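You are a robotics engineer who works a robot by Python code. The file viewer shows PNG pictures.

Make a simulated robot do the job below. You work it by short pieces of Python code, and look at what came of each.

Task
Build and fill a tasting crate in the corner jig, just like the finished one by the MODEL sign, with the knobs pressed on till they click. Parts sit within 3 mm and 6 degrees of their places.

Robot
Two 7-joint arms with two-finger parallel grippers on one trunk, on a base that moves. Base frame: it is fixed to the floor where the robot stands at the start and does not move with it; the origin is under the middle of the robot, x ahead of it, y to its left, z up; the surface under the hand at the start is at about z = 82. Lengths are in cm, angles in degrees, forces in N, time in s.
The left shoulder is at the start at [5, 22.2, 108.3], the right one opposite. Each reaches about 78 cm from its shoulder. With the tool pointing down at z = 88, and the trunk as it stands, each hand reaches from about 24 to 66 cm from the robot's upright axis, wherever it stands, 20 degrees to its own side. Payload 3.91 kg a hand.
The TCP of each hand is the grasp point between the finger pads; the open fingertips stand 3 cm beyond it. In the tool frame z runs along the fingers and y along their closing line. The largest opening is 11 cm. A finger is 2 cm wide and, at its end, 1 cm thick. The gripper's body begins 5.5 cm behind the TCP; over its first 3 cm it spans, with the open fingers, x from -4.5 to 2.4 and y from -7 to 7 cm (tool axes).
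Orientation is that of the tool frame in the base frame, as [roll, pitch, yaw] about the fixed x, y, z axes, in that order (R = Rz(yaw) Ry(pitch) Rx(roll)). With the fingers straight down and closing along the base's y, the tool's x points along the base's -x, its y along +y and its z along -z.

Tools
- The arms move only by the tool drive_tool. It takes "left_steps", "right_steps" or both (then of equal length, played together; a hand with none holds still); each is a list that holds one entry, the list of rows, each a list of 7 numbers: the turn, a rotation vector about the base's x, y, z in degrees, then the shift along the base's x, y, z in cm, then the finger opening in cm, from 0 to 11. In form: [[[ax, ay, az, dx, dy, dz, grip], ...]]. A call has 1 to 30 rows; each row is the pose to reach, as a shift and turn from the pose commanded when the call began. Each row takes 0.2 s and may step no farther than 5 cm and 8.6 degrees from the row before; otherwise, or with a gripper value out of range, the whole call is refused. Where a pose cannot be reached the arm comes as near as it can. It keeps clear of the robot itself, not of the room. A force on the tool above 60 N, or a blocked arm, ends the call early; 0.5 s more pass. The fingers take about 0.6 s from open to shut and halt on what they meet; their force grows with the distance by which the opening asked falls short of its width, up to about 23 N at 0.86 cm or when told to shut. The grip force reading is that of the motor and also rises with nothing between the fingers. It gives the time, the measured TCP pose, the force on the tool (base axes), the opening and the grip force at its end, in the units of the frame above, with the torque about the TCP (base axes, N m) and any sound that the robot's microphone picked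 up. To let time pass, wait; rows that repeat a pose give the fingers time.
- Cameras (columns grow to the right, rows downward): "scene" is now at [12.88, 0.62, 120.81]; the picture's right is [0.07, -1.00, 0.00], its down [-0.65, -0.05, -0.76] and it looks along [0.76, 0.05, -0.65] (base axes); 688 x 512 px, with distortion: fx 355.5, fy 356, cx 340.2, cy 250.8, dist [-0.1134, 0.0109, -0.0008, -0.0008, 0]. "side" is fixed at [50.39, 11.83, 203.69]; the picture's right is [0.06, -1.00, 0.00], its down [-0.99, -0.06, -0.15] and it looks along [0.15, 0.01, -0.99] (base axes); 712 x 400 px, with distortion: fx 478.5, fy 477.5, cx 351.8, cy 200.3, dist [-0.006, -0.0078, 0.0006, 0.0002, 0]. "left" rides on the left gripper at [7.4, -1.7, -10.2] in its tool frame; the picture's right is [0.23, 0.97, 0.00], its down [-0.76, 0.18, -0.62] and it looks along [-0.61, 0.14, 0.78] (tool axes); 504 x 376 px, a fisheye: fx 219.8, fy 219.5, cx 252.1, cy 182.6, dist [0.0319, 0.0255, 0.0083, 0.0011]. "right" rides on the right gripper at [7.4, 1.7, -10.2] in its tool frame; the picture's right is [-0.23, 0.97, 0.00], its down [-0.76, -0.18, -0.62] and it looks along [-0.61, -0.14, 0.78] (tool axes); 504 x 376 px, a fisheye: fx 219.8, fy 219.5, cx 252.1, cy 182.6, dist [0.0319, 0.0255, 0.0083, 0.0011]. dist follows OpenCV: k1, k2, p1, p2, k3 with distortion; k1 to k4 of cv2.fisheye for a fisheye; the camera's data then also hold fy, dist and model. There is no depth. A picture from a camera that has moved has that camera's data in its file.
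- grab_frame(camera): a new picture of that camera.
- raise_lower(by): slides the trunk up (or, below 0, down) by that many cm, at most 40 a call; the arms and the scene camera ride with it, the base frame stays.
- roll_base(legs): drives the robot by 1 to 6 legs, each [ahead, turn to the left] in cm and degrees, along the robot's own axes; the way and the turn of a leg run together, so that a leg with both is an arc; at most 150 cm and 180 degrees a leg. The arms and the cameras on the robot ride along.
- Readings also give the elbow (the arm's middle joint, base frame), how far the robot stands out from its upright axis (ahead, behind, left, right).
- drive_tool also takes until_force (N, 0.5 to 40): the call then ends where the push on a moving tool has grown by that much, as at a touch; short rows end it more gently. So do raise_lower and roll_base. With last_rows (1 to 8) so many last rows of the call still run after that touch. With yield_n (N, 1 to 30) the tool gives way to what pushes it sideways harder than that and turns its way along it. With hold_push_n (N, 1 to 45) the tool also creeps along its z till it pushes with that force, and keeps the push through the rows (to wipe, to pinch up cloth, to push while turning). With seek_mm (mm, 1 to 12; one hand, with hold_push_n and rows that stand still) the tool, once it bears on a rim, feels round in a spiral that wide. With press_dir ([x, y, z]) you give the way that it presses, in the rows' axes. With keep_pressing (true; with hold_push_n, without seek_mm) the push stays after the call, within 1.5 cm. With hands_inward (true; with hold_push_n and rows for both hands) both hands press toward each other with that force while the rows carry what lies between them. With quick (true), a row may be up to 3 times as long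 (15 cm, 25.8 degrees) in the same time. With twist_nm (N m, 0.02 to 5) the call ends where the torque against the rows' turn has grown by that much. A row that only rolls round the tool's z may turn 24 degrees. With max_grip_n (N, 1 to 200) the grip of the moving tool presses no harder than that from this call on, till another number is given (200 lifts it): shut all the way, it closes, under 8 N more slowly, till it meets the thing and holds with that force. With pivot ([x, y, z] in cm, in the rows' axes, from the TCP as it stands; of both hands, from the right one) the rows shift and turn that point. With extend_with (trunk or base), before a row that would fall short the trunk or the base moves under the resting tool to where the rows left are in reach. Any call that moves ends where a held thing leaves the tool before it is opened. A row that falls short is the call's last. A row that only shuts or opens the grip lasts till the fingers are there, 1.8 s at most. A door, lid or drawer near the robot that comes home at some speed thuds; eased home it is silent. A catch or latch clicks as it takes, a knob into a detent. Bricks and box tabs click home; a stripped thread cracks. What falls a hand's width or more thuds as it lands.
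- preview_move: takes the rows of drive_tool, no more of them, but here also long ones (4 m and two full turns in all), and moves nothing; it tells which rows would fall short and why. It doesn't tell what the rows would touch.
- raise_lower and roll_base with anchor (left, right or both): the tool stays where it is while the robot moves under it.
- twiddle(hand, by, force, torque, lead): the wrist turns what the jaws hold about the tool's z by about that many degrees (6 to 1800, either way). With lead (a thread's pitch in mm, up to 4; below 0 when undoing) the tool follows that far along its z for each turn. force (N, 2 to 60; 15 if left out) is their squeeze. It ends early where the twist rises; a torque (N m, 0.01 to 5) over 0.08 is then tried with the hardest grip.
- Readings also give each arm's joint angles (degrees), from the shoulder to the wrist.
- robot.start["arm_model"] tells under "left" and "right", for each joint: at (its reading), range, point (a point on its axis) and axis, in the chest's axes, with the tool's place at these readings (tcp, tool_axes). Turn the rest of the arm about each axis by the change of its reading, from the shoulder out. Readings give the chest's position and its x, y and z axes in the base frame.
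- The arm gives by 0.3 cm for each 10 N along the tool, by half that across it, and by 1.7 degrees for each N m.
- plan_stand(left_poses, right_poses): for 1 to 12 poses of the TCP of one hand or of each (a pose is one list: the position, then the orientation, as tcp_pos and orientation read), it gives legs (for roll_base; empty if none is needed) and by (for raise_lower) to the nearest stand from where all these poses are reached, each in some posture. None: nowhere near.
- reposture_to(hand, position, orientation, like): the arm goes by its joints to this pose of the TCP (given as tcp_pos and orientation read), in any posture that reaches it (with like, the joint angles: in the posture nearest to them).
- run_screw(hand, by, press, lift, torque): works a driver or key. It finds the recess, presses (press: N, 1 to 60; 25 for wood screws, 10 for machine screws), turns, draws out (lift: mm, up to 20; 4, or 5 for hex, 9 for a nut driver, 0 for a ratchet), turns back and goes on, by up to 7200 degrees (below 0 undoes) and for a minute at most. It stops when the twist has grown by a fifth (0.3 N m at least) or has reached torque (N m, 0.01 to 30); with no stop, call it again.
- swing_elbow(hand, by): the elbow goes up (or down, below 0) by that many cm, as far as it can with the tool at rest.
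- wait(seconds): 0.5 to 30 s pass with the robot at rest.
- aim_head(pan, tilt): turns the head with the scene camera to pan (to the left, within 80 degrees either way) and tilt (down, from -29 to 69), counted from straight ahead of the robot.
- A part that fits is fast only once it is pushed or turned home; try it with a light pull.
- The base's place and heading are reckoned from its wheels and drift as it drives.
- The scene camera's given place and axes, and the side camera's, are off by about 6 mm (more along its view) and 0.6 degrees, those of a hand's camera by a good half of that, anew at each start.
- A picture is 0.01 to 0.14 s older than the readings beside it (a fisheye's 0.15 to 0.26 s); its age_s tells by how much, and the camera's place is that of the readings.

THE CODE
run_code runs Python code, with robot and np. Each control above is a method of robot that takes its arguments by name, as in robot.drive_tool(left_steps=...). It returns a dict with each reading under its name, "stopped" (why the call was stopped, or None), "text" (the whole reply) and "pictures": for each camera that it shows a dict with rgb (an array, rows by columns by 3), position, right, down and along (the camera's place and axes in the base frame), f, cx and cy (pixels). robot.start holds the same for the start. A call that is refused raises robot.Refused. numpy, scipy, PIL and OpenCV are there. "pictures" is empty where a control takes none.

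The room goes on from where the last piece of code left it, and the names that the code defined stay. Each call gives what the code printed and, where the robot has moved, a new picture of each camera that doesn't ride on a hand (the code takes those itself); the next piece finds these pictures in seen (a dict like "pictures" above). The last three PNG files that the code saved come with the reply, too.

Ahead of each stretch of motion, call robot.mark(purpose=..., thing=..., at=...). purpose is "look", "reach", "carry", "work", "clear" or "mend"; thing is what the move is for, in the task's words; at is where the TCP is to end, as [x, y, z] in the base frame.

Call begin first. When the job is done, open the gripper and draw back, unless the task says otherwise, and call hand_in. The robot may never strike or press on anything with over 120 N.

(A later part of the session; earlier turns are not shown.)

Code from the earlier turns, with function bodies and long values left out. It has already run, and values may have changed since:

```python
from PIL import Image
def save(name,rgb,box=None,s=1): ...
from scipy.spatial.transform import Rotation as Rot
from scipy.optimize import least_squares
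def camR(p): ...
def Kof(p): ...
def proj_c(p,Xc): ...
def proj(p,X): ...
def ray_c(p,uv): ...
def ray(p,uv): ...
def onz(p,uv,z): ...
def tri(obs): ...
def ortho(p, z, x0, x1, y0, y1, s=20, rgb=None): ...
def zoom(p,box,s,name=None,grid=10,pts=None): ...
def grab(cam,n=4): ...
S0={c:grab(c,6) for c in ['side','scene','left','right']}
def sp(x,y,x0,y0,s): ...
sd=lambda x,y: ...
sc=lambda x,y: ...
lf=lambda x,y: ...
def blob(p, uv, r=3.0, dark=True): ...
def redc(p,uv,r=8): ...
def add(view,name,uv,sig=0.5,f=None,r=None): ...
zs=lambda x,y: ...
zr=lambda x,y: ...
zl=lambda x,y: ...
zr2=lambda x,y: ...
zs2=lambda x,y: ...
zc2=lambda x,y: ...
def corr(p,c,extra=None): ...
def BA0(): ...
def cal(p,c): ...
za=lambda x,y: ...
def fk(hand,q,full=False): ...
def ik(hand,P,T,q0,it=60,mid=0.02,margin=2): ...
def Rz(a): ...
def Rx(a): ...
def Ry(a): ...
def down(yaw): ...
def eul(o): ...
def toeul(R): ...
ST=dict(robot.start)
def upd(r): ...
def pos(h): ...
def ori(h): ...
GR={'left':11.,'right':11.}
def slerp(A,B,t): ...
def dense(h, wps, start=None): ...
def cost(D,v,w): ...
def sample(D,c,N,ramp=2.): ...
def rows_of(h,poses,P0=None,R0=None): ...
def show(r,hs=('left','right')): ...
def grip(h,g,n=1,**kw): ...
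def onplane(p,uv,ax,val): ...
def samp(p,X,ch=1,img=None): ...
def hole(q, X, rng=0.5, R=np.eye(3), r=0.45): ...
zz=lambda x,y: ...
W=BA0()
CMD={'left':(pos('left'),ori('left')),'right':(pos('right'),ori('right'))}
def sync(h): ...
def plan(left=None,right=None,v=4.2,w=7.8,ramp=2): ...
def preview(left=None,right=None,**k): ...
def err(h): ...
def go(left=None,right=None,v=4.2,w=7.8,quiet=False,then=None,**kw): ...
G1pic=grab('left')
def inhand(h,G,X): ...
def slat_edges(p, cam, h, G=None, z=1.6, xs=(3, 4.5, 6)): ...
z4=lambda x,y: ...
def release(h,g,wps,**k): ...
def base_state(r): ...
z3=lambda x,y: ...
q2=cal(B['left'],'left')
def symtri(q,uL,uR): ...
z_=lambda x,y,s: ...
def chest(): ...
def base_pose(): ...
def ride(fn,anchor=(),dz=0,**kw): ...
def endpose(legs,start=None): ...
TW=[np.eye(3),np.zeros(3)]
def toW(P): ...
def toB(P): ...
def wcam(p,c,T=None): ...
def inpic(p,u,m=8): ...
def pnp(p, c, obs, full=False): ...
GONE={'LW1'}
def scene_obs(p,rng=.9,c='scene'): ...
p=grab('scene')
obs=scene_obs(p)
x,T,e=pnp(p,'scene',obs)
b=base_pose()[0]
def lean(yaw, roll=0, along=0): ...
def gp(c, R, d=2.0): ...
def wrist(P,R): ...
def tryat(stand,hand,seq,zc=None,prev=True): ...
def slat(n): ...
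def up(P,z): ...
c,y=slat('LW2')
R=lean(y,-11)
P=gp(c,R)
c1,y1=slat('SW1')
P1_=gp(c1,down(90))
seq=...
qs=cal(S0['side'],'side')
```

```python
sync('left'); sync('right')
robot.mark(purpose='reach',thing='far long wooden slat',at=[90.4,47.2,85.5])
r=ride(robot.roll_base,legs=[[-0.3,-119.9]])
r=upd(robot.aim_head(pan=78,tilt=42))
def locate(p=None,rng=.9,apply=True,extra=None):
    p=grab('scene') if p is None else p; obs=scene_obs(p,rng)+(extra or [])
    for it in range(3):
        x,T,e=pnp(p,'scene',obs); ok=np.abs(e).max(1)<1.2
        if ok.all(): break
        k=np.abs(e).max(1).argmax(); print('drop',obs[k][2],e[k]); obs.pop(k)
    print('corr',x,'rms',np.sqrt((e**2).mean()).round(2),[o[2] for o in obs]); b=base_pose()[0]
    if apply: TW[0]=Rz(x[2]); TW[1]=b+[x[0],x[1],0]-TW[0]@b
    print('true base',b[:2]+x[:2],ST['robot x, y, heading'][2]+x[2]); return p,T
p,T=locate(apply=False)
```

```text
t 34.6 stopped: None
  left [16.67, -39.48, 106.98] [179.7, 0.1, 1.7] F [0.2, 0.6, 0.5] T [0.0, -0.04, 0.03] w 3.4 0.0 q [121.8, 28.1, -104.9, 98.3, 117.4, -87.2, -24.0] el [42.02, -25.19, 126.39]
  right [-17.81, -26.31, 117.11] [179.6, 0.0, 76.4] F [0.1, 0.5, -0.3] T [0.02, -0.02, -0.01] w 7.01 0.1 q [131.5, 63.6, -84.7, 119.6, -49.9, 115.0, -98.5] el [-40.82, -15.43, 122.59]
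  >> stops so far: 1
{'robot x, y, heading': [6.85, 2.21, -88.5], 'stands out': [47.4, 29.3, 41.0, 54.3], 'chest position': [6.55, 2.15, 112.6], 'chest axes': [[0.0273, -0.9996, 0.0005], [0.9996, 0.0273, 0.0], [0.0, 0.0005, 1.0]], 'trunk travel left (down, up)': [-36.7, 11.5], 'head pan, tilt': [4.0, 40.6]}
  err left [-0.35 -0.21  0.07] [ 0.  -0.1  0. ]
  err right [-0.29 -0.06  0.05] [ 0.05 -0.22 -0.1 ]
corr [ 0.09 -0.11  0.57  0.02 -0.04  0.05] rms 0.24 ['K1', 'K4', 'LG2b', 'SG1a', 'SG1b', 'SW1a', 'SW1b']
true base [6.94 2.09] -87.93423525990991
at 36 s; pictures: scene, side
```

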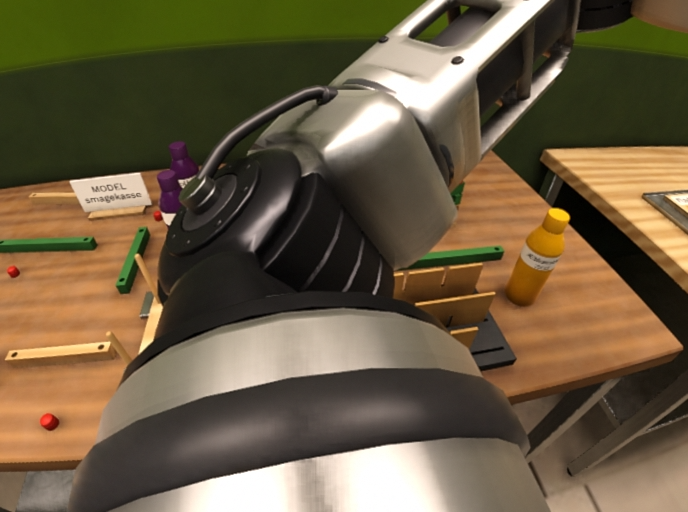

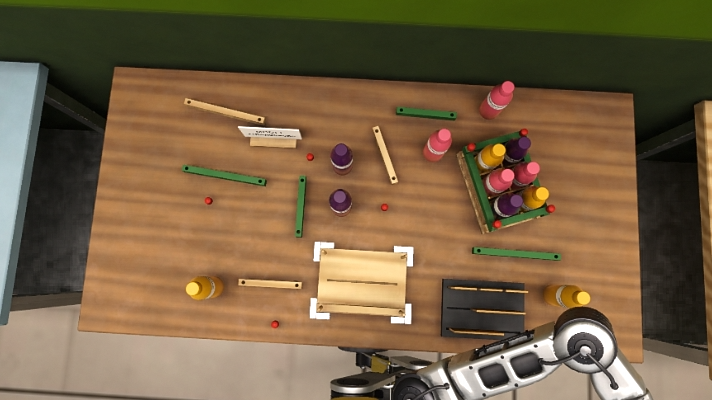

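```python
p,T=locate(p)
sync('left'); sync('right')
def ride(fn,dz=0,**kw):
    r=upd(fn(**kw))
    for h in CMD: sync(h)
    show(r); base_state(r); return r
r=ride(robot.roll_base,legs=[[-46,-2.8]])
p,T=locate(apply=False)
```

```text
corr [ 0.09 -0.11  0.57  0.02 -0.04  0.05] rms 0.24 ['K1', 'K4', 'LG2b', 'SG1a', 'SG1b', 'SW1a', 'SW1b']
true base [6.94 2.09] -87.93423525990991
t 39.3 stopped: None
  left [14.39, 5.46, 107.0] [179.7, 0.1, -1.3] F [0.1, 0.6, 0.1] T [0.03, 0.01, 0.04] w 3.4 0.1 q [121.8, 28.2, -104.9, 98.3, 117.4, -87.2, -24.0] el [40.07, 18.16, 126.77]
  right [-19.36, 20.5, 117.17] [179.7, 0.1, 73.3] F [-0.5, -0.7, 0.9] T [0.0, 0.03, 0.04] w 7.01 0.0 q [131.5, 63.6, -84.7, 119.6, -49.9, 115.0, -98.5] el [-41.89, 33.13, 122.4]
  >> stops so far: 1
{'robot x, y, heading': [6.88, 47.55, -91.6], 'stands out': [47.5, 29.3, 41.0, 54.3], 'chest position': [6.6, 47.59, 112.47], 'chest axes': [[-0.0285, -0.9996, -0.0005], [0.9996, -0.0285, 0.0001], [-0.0001, -0.0005, 1.0]], 'trunk travel left (down, up)': [-36.7, 11.5], 'head pan, tilt': [78.0, 42.0]}
corr [-0.    0.27  0.29 -0.    0.    0.  ] rms 0.0 ['K3']
true base [ 6.88 47.82] -91.3113581200765
at 39 s; pictures: scene, side
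```

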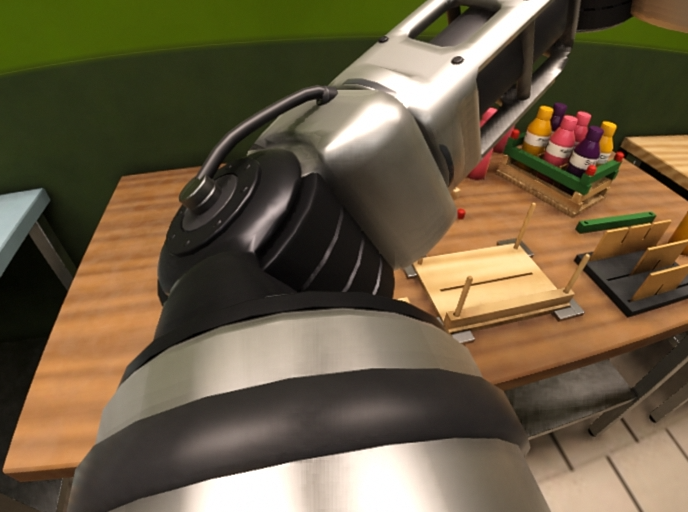

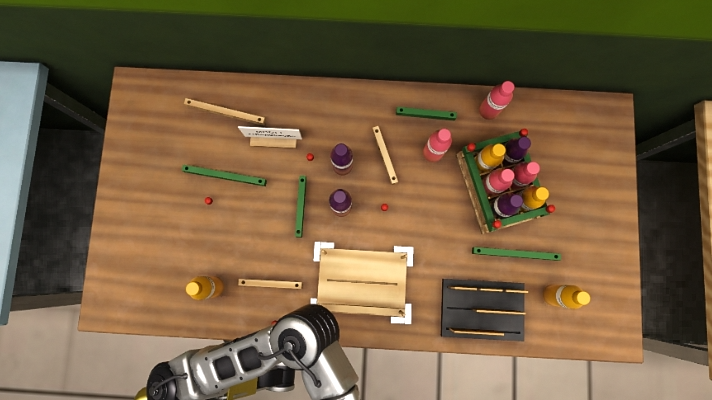

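```python
def Wp(P,R=None,*a):
    return (toB(P) if P is not None else None,TW[0].T@R if R is not None else None)+tuple(a if a else (None,))
def wpos(h): return toW(pos(h))
def wori(h): return TW[0]@ori(h)
TW[0]=Rz(.35); b=base_pose()[0]; TW[1]=b+[0,.2,0]-TW[0]@b
c,y=slat('LW2'); RL=lean(y,-11); PL=gp(c+[0,0,.25],RL); print(PL,y)
Lw=[Wp((42,8,107),down(25),3.8,12),Wp((66,30,106),down(62),3.8,12),Wp(PL-RL[:,2]*14-[3,1,0],RL,3.8,4),Wp(PL-RL[:,2]*7,RL,3.8)]
r=preview(Lw+[Wp(PL,RL)])
if 'every row' in r['text']:
    r=go(Lw)
    A4=grab('left'); q=wcam(A4,'left')
    zoom(A4,(60,0,460,260),3.2,'a.png',20,proj(q,[W[n] for n in ['LW2a','LW2b','K4','K2','LG1a','LG1b','SG1a','SG1b']]))
```

```text
[89.98 47.33 85.81] 78.86666982580238
26 rows: every row is in reach
t 45.6 stopped: None
  left [88.68, 46.95, 92.67] [168.9, -0.2, 78.4] F [0.1, 0.1, 0.0] T [-0.01, 0.0, -0.01] w 3.83 0.1 q [89.1, 116.0, -93.7, 38.0, 93.3, -76.5, -87.9] el [56.53, 52.38, 112.72]
  >> left joints allow a turn about the tool's z of: [80.0, -260.0] | stops so far: 1
  err left [ 0.01  0.06 -0.01] [ 0.18 -0.14 -0.12]
at 46 s; pictures: scene, side, a.png
```

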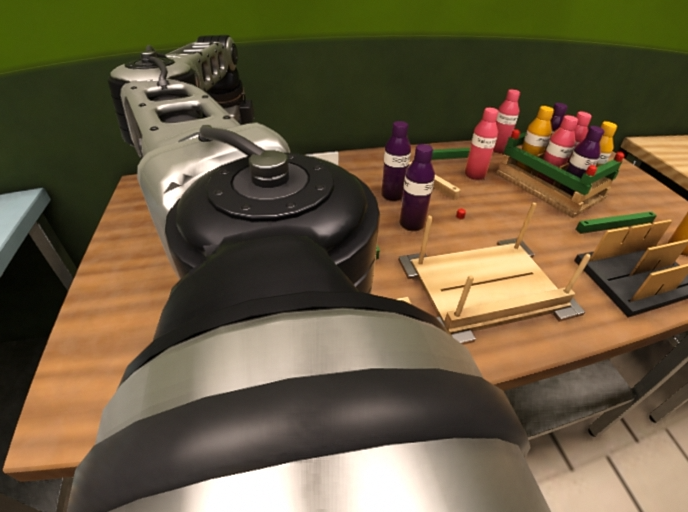

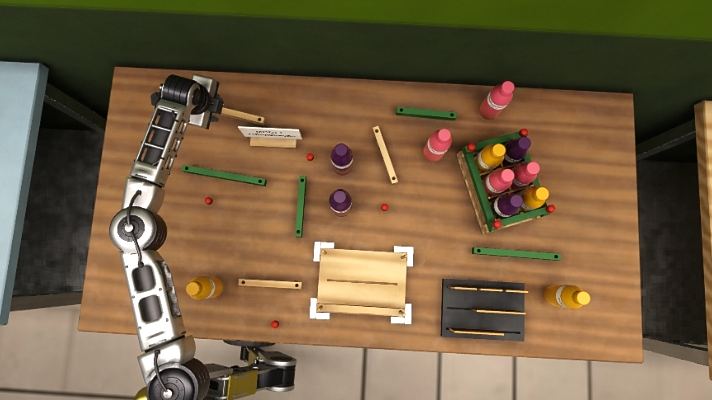

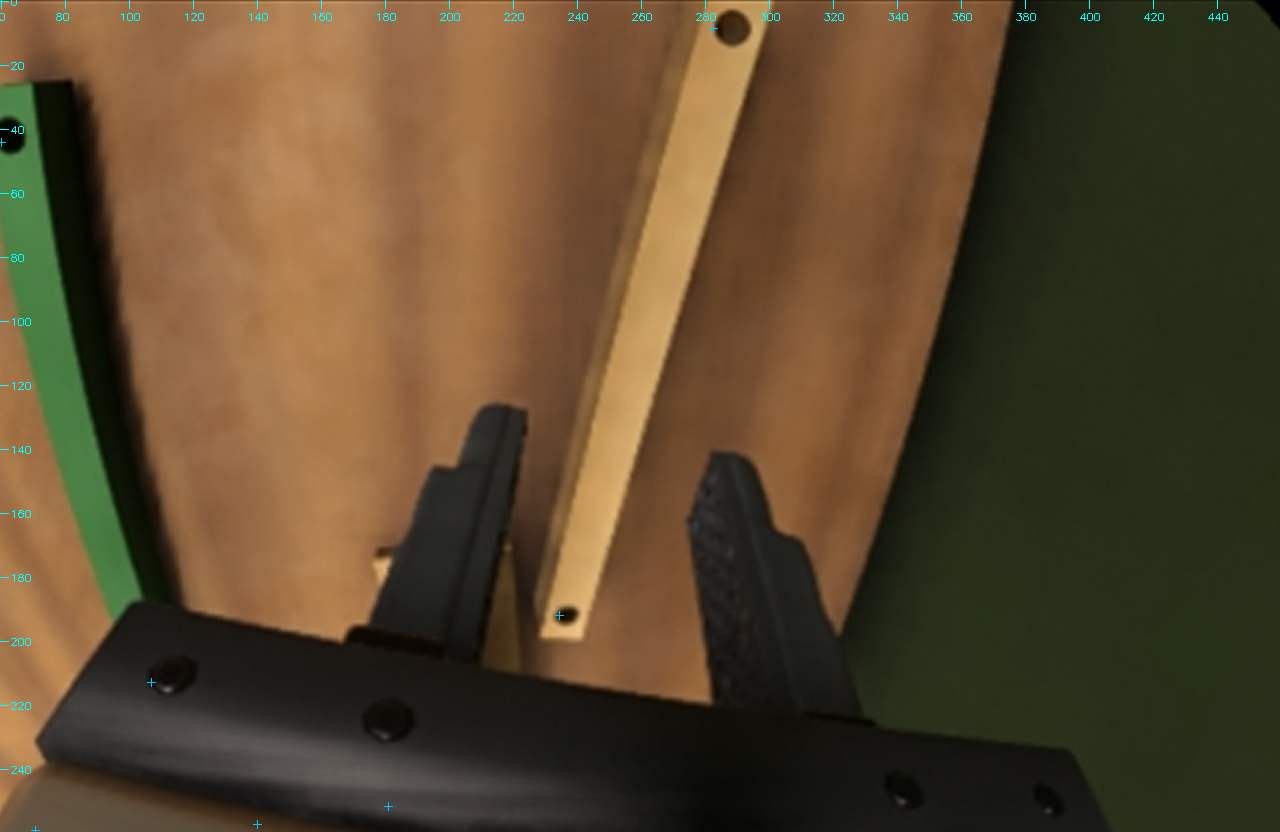

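```python
def see_slat(p,h,n,rng=.8,L=None):
    q=wcam(p,h); out=[]
    for k in 'ab':
        u,X,s=hole(q,W[n+k],rng); print(n+k,u,X-W[n+k],round(s)); out.append((u,X))
    a,b=out[0][1],out[1][1]; L=19.23 if n[0]=='L' else 13.22
    k=L/np.linalg.norm(a-b); a2,b2=[q['position']+(v-q['position'])*k for v in(a,b)]
    print('length',np.linalg.norm(a-b).round(2),'z by scale',a2[2].round(2)); return a,b,a2,b2
a,b_,a2,b2=see_slat(A4,'left','LW2')
d=a-b_; y=np.degrees(np.arctan2(d[1],d[0])); c=(a+b_)/2-[0,0,.45]; print(c,y)
RL=lean(y,-11); PL=gp(c+[0,0,.25],RL); print(PL)
r=preview([Wp(PL-RL[:,2]*3,RL,3.2,2),Wp(PL,RL,3.2)])
```

```text
LW2a [288.18   8.31] [0.47 0.07 0.  ] 105
LW2b [236.54 191.92] [ 0.25 -0.03  0.  ] 126
length 19.31 z by scale 84.12
[90.71 47.27 83.59] 78.29053456666297
[90.34 47.35 85.81]
4 rows: every row is in reach
at 46 s; pictures: scene, side
```

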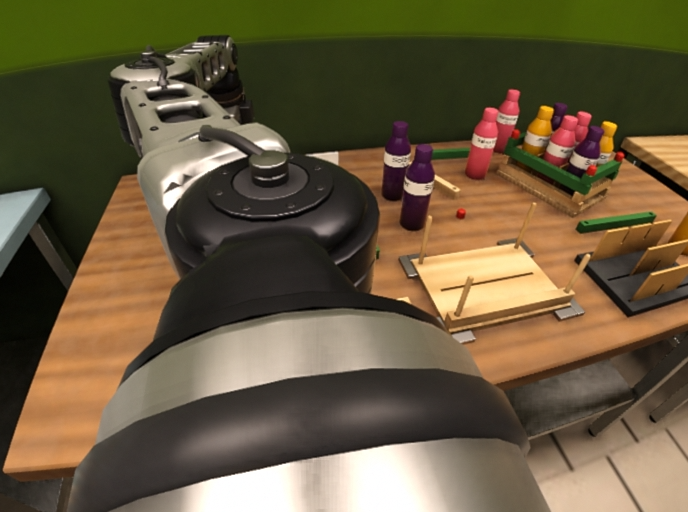

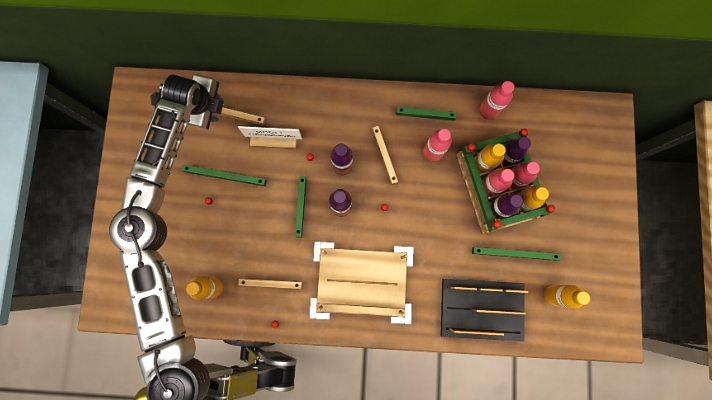

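```python
r=go([Wp(PL-RL[:,2]*3,RL,3.2,2),Wp(PL,RL,3.2)],v=2,then={'left':0})
G2=(wpos('left'),wori('left')); A5=grab('left'); print(slat_edges(A5,'left','left',z=1.75))
Image.fromarray(np.hstack([zoom(G1pic,(180,0,340,230),4,None,20),zoom(A5,(180,0,340,230),4,None,20)])).save('a.png')
```

```text
t 47.3 stopped: None
  left [90.29, 46.65, 86.36] [168.8, -0.1, 77.9] F [0.2, 0.1, -0.1] T [0.0, -0.01, -0.02] w 3.22 0.0 q [120.0, 104.1, -123.4, 10.7, 95.1, -71.4, -102.6] el [58.06, 45.8, 108.62]
  >> left hand out of reach, approached as far as the arm can: row 6 (row 6: the arm is stretched; short by 0.6 cm and 0.0 degrees) | left joints allow a turn about the tool's z of: [70.0, -270.0] | stops so far: 1
  err left [-0.05  0.01  0.55] [ 0.06 -0.22 -0.04]
[[-0.82  0.64]
 [-0.82  0.63]
 [-0.84  0.62]]
at 47 s; pictures: scene, side, a.png
```

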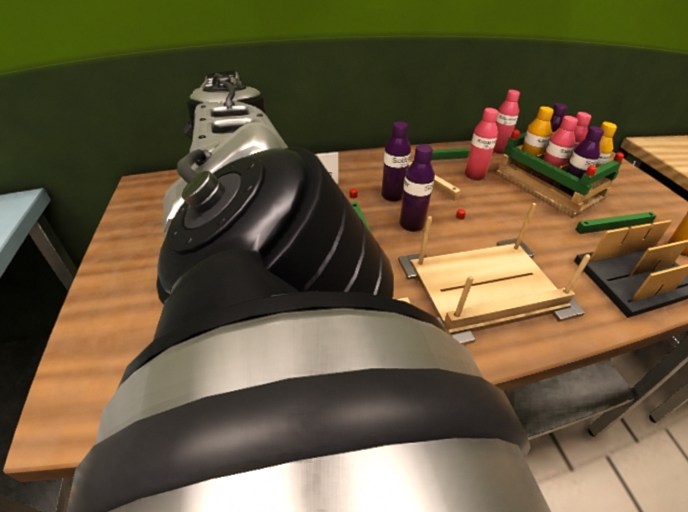

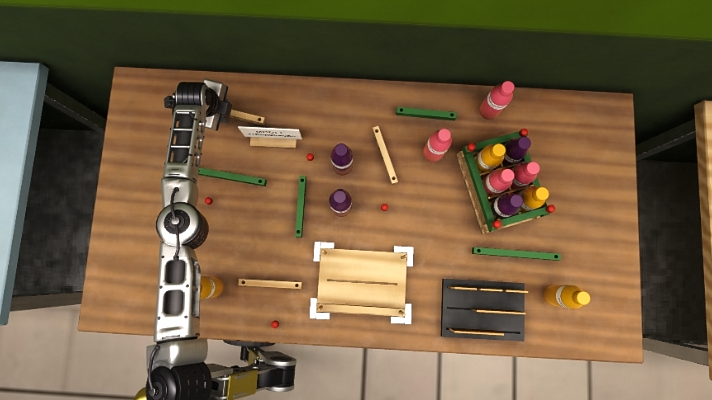

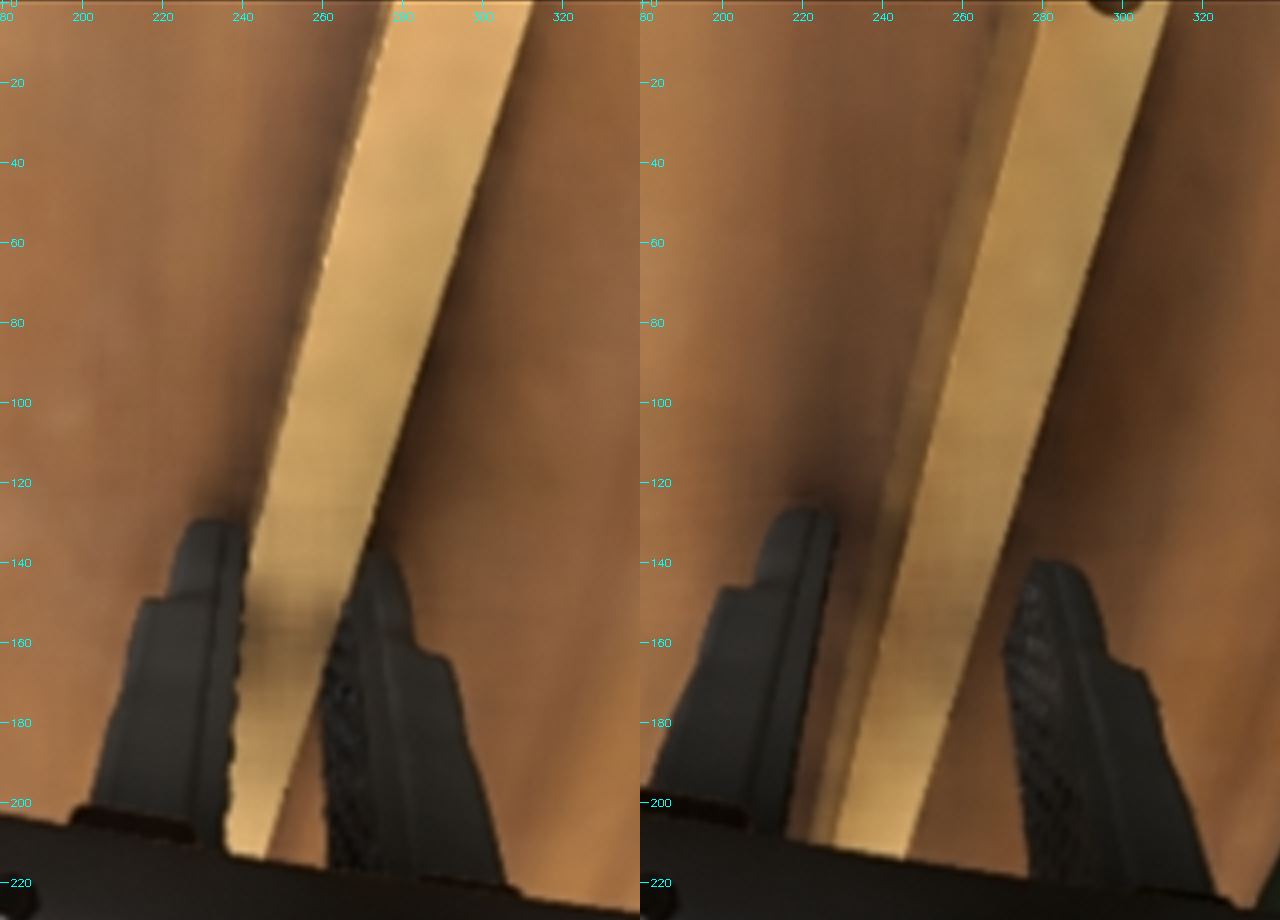

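```python
sync('left'); GR['left']=3.2
RL=lean(y,-13); PL=gp(c+[-.05,0,.3],RL); print(PL)
r=preview([Wp(PL,RL,3.0)])
r=go([Wp(PL,RL,3.0)],v=1,then={'left':0})
G2=(wpos('left'),wori('left')); A5=grab('left'); print(slat_edges(A5,'left','left',z=1.75))
Image.fromarray(np.hstack([zoom(G1pic,(180,0,340,230),4,None,20),zoom(A5,(180,0,340,230),4,None,20)])).save('a.png')
```

```text
[90.22 47.36 85.84]
2 rows: every row is in reach
t 48.6 stopped: None
  left [90.21, 46.71, 85.96] [167.2, 0.1, 78.0] F [0.1, -0.2, 0.3] T [-0.06, 0.0, -0.02] w 1.49 23.3 q [101.3, 108.9, -120.0, 24.2, 107.8, -66.1, -96.3] el [57.62, 48.76, 109.35]
  >> left joints allow a turn about the tool's z of: [70.0, -270.0] | stops so far: 1
  err left [-0.01  0.06  0.12] [-0.06  0.22  0.06]
[[-0.88  0.71]
 [-0.88  0.7 ]
 [-0.88  0.7 ]]
at 49 s; pictures: scene, side, a.png
```

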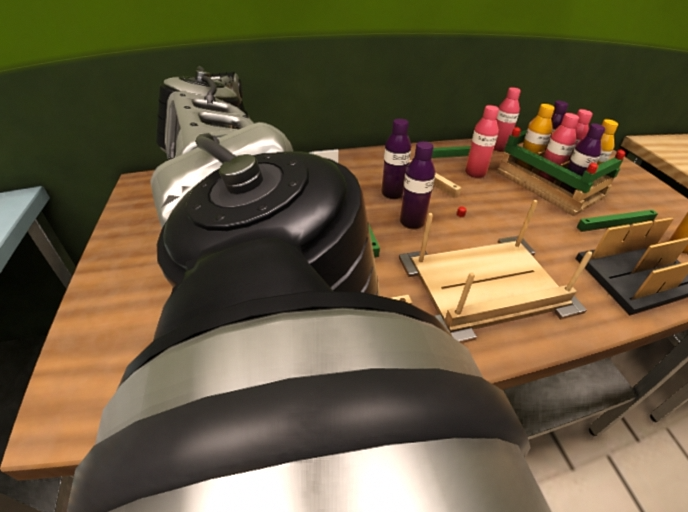

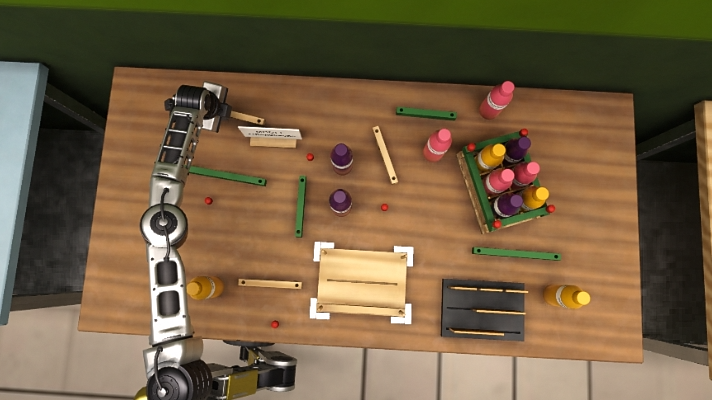

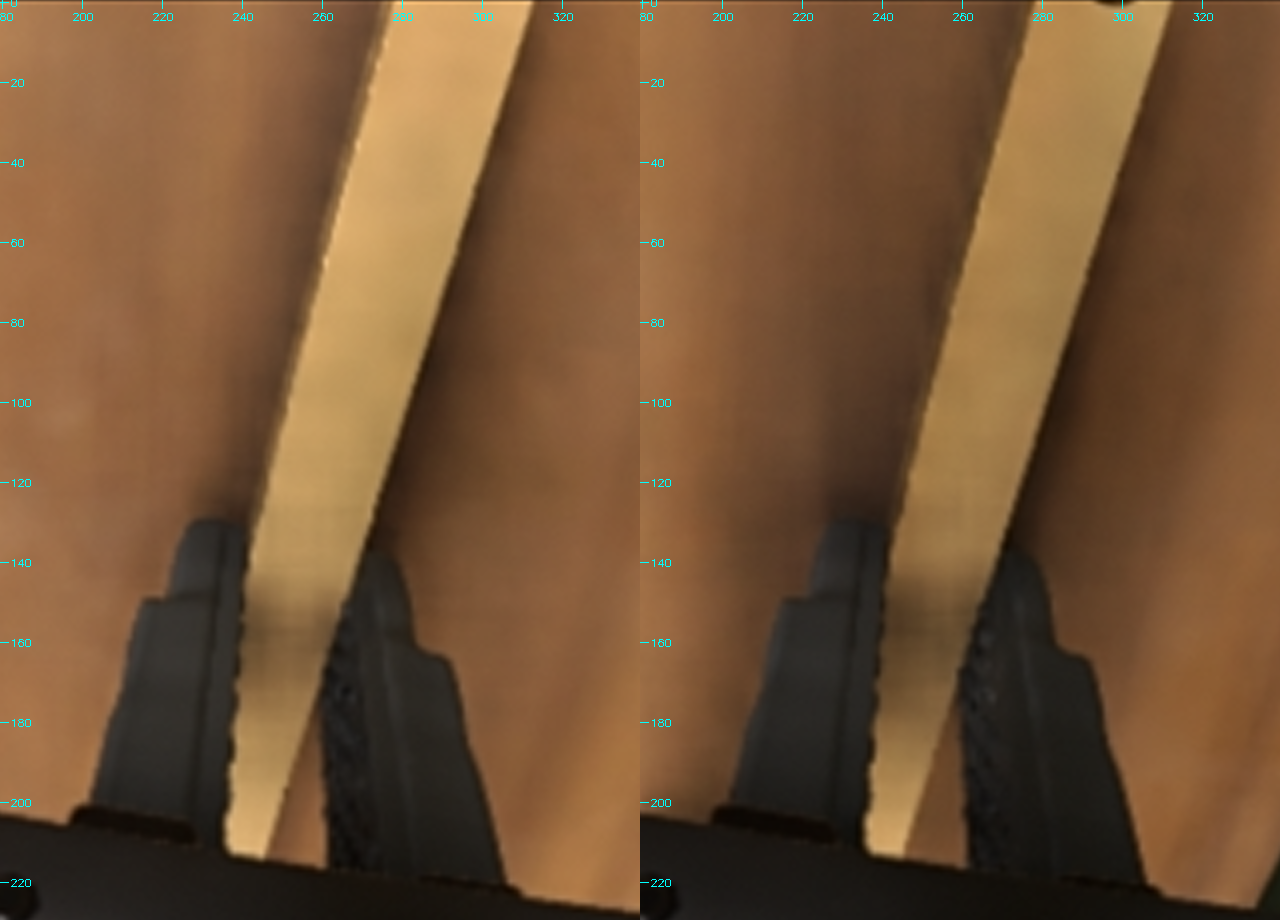

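```python
GONE|={'LW2'}
PEG={k:W['p'+k+'t'].copy() for k in['NL','NR','FL','FR']}
p=grab('scene'); q=wcam(p,'scene')
pts=[W[n] for n in['pNLt','pNRt','pFLt','pFRt','gL','gR','cFL','K3','LG2a','LG2b']]
zoom(p,(390,190,670,345),4.5,'a.png',20,proj(q,pts))
pc=(PEG['FL']+PEG['FR'])/2; d=PEG['FL']-PEG['FR']; pyaw=np.degrees(np.arctan2(d[1],d[0])); print(pc,pyaw)
P=wpos('left')
Lw=[Wp(P+[-1.2,0,12],None,None,4),Wp((62,40,101),down(86),None,8),Wp((55,22,101),down(pyaw),None,6),Wp(up(pc,100),None,None,2),Wp(up(pc,97.8),None,None,2,.5)]
r=preview(Lw)
if 'every row' in r['text']:
    robot.mark(purpose='carry',thing='long wooden slat',at=[pc[0],pc[1],87.3])
    r=go(Lw)
    B={c:grab(c) for c in['left','scene','side']}
    H=wpos('left')+(wori('left')@np.array([[9.62,0,1.95],[-9.62,0,1.95]]).T).T; print(H)
    pts=np.r_[H,list(PEG.values()),[W['gL'],W['gR'],W['K3']]]
    zoom(B['scene'],(380,120,620,345),5,'b.png',20,proj(wcam(B['scene'],'scene'),pts))
    zoom(B['side'],(295,220,435,335),9,'c.png',20,proj(cal(B['side'],'side'),pts))
```

```text
[54.91  9.06 92.78] 90.11094944313133
20 rows: every row is in reach
t 53.1 stopped: None
  left [54.33, 8.76, 97.85] [-179.9, 0.2, 89.8] F [-0.2, -0.8, -1.2] T [0.02, -0.02, -0.03] w 1.49 22.8 q [48.0, 83.4, -35.2, 95.6, 86.8, -103.2, 11.0] el [57.91, 36.63, 110.16]
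  >> left joints allow a turn about the tool's z of: [180.0, -160.0] | stops so far: 1
  err left [-0.35  0.2   0.05] [-0.2   0.1   0.04]
[[54.54 18.86 95.87]
 [54.59 -0.38 95.93]]
at 53 s; pictures: scene, side, a.png, b.png, c.png
```

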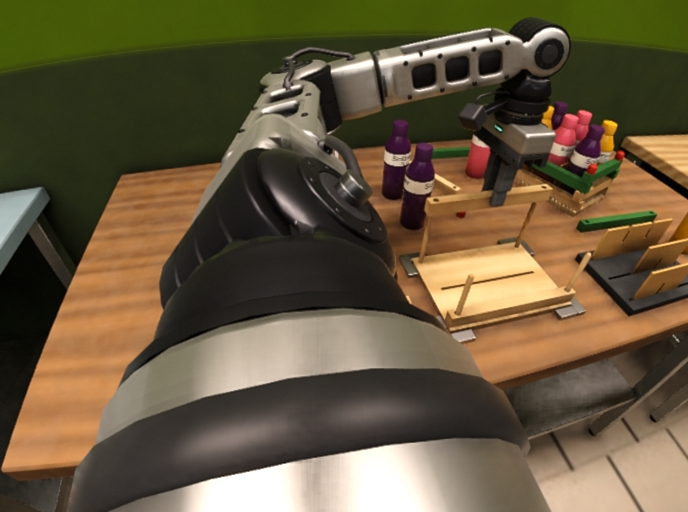

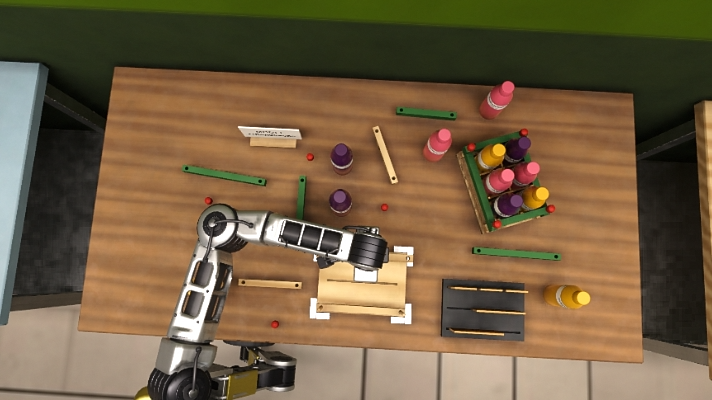

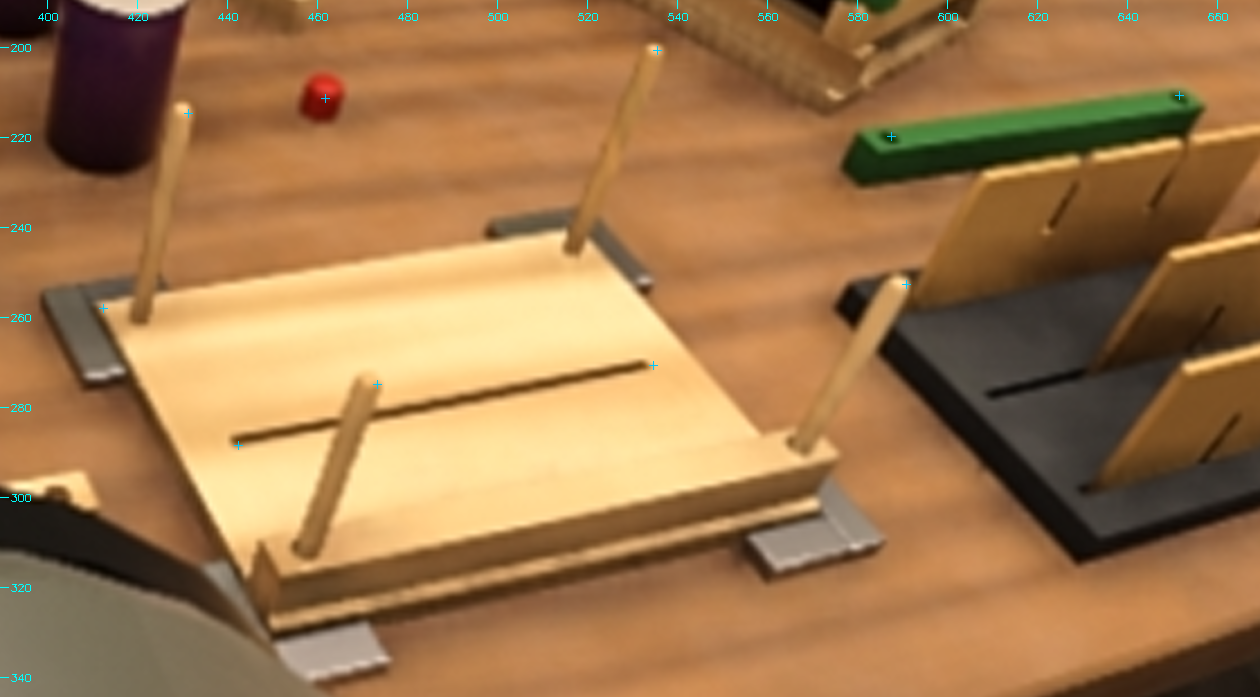

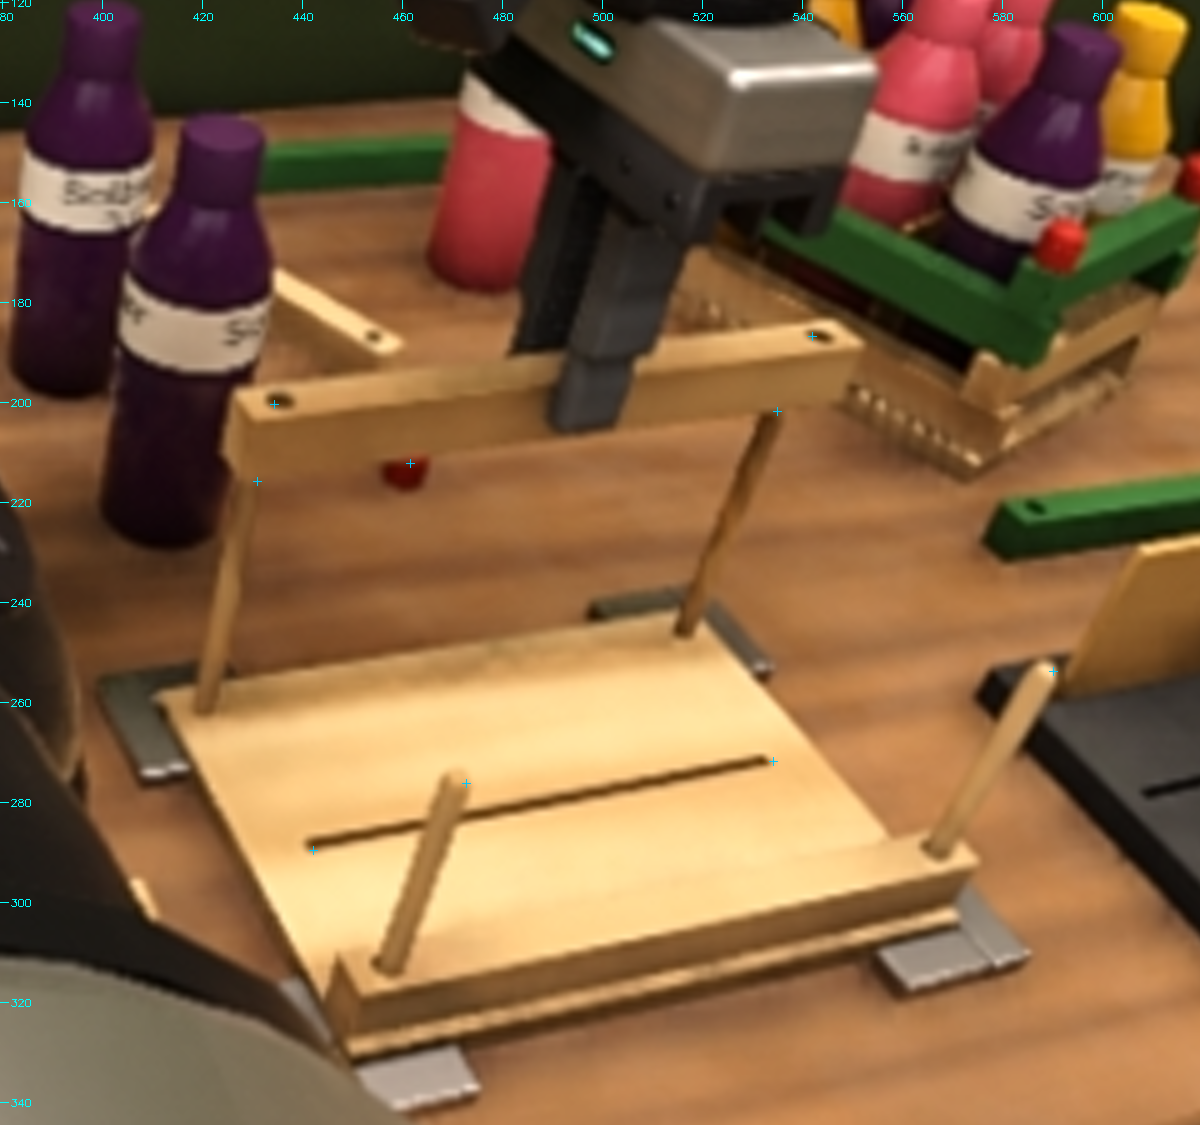

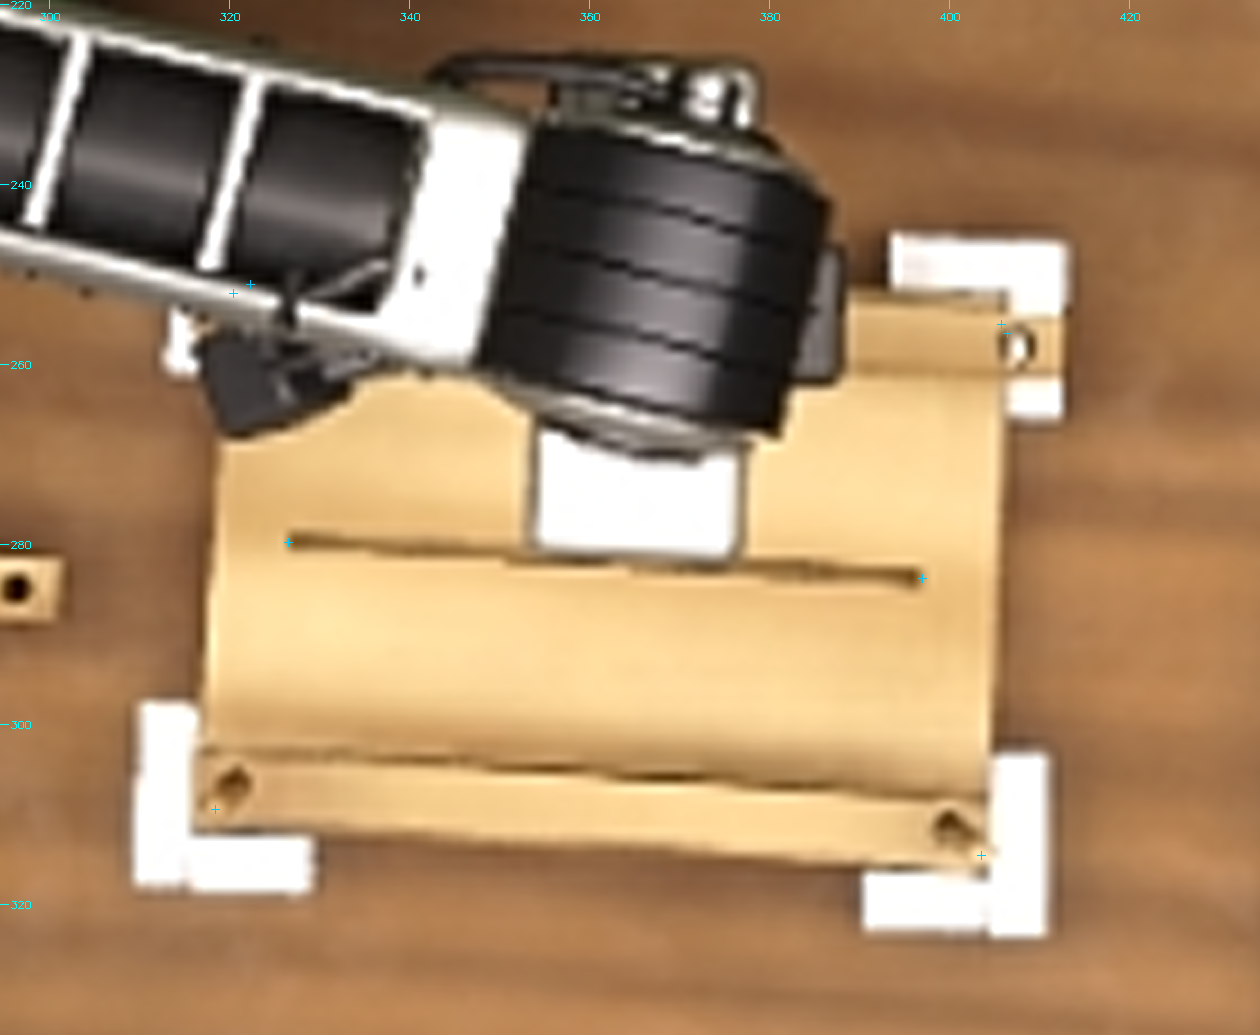

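```python
f5=lambda x,y: sp(x,y,380,120,5)
q=wcam(B['scene'],'scene')
obs=[(W['pNLt'],f5(455,779),'NLt'),(W['pNRt'],f5(1045,669),'NRt'),(W['gL'],f5(307,845),'gL'),(W['gR'],f5(769,761),'gR'),(W['pFLb'],f5(205,709),'FLb'),(W['pFRb'],f5(687,632),'FRb'),(W['LG2a'],f5(1035,507),'LG2a'),(W['SW2a'],f5(374,336),'SW2a')]
x,T,e=pnp(B['scene'],'scene',obs); print(x,e.T)
q=wcam(B['scene'],'scene',T); qs=cal(B['side'],'side')
uR,X,s=hole(q,onz(q,f5(820,336),95.9)[0],.2); XR,e=tri([(q,uR),(qs,sp(1017,347,295,220,9))]); print(XR,e)
uL,X,s=hole(q,onz(q,f5(279,401),95.9)[0],.2); print(onz(q,uL,XR[2]),onz(q,uR,XR[2]))
print(PEG); print('reading',T[0]@pos('left')+T[1],toeul(T[0]@ori('left')))
Tl=T
ql=wcam(B['left'],'left',T)
zoom(B['left'],(90,0,420,240),4,'a.png',20,proj(ql,list(PEG.values())+[W['gL'],W['gR'],W['K3'],W['pFRb'],W['pFLb']]))
```

```text
[-0.48 -0.16  0.73  0.04 -0.   -0.03] [[ 0.24  0.08 -0.02 -0.18 -0.28 -1.09  0.15  0.51]
 [-0.2   0.25  0.15 -0.31  0.19 -0.11 -0.06  0.04]]
[54.27 -0.61 96.07] [array([0.1, 0. ]), array([-0.1, -0.1])]
[[54.21 18.67 96.07]] [[54.29 -0.59 96.07]]
{'NL': array([41.71, 18.71, 92.78]), 'NR': array([41.64, -0.55, 92.78]), 'FL': array([54.9 , 18.67, 92.78]), 'FR': array([54.93, -0.55, 92.78])}
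reading [54.35  9.21 97.92] [-179.93    0.2    90.53]
at 53 s; pictures: a.png
```

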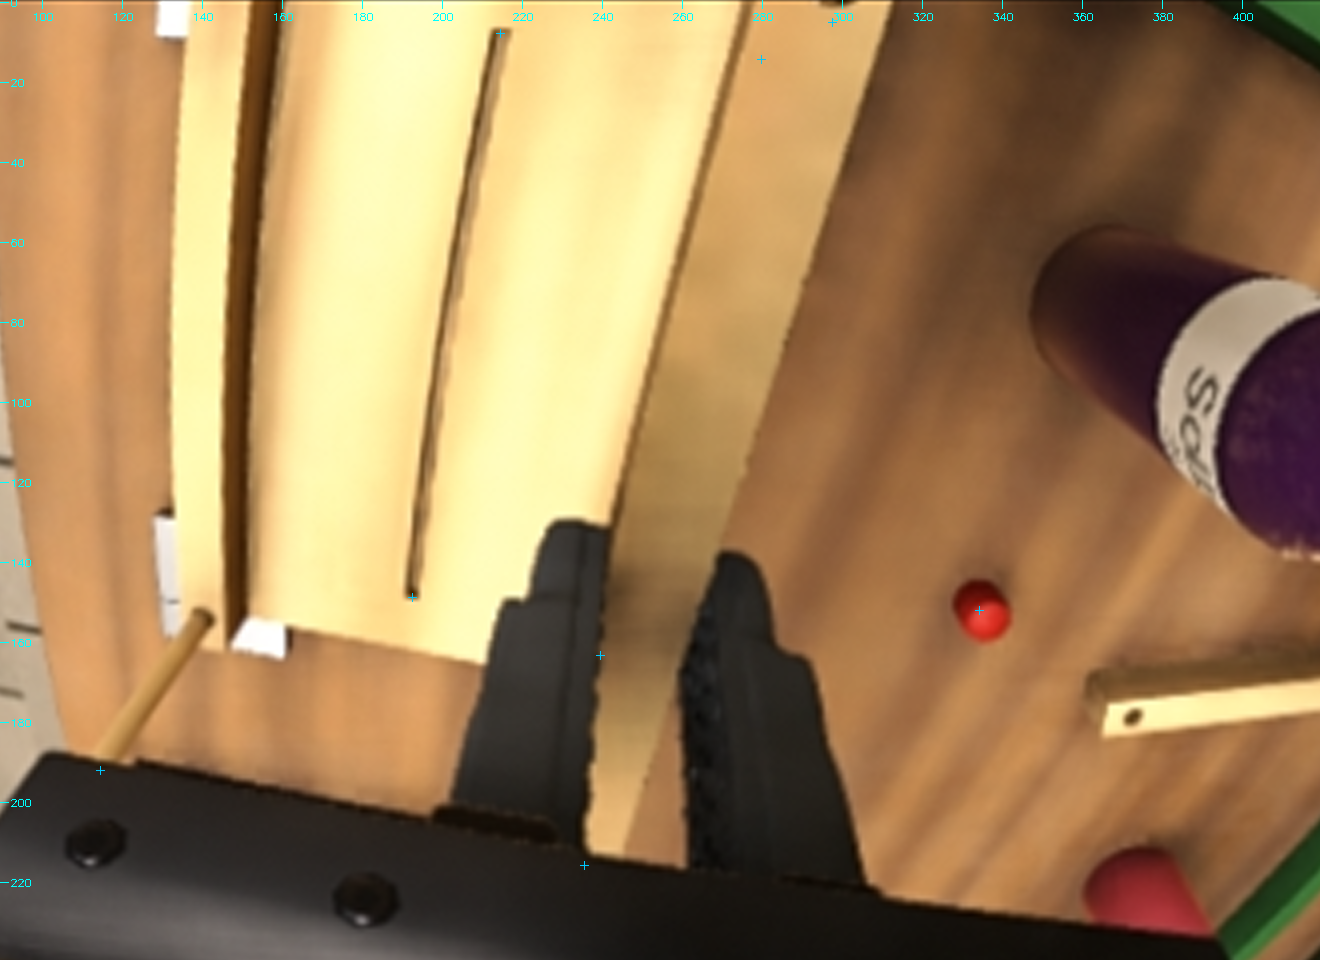

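```python
b=base_pose()[0]; TW[0]=Rz(x[2]); TW[1]=b+[x[0],x[1],0]-TW[0]@b
def nudge(h,d,dyaw=0,v=.6,**kw):
    P,R=CMD[h]; return go(**{h:[(P+np.array(d)@TW[0],Rz(dyaw)@R,None)]},v=v,**kw)
P_before=wpos('left')
r=nudge('left',[.66,.03,-.5]); print(wpos('left')-P_before)
def jigcam(p,obs):
    x,T,e=pnp(p,'scene',obs); return wcam(p,'scene',T),x,e
B={c:grab(c) for c in['scene','side']}
q=wcam(B['scene'],'scene',Tl); qs=cal(B['side'],'side')
tg=[up(PEG[k],95.57) for k in('FL','FR')]
for k,t_ in zip(('FL','FR'),tg): u,X,s=hole(q,t_,.4); print(k,X-t_)
zoom(B['scene'],(410,170,560,260),8,'a.png',20,proj(q,tg+[PEG['FL'],PEG['FR'],W['pFLb'],W['pFRb']]))
zoom(B['side'],(385,235,425,275),16,'b.png',10,proj(qs,tg))
```

```text
t 54.0 stopped: None
  left [55.09, 8.64, 97.12] [-179.9, 0.3, 89.8] F [0.5, -0.3, 0.1] T [0.0, -0.01, -0.01] w 1.49 22.5 q [47.1, 83.9, -35.6, 94.4, 86.8, -101.7, 9.4] el [57.81, 37.21, 110.41]
  >> left joints allow a turn about the tool's z of: [180.0, -160.0] | stops so far: 1
  err left [-0.25  0.05 -0.18] [-0.3   0.1   0.04]
[ 0.76 -0.11 -0.73]
FL [-0.02  0.05  0.  ]
FR [0.04 0.04 0.  ]
at 54 s; pictures: scene, side, a.png, b.png
```

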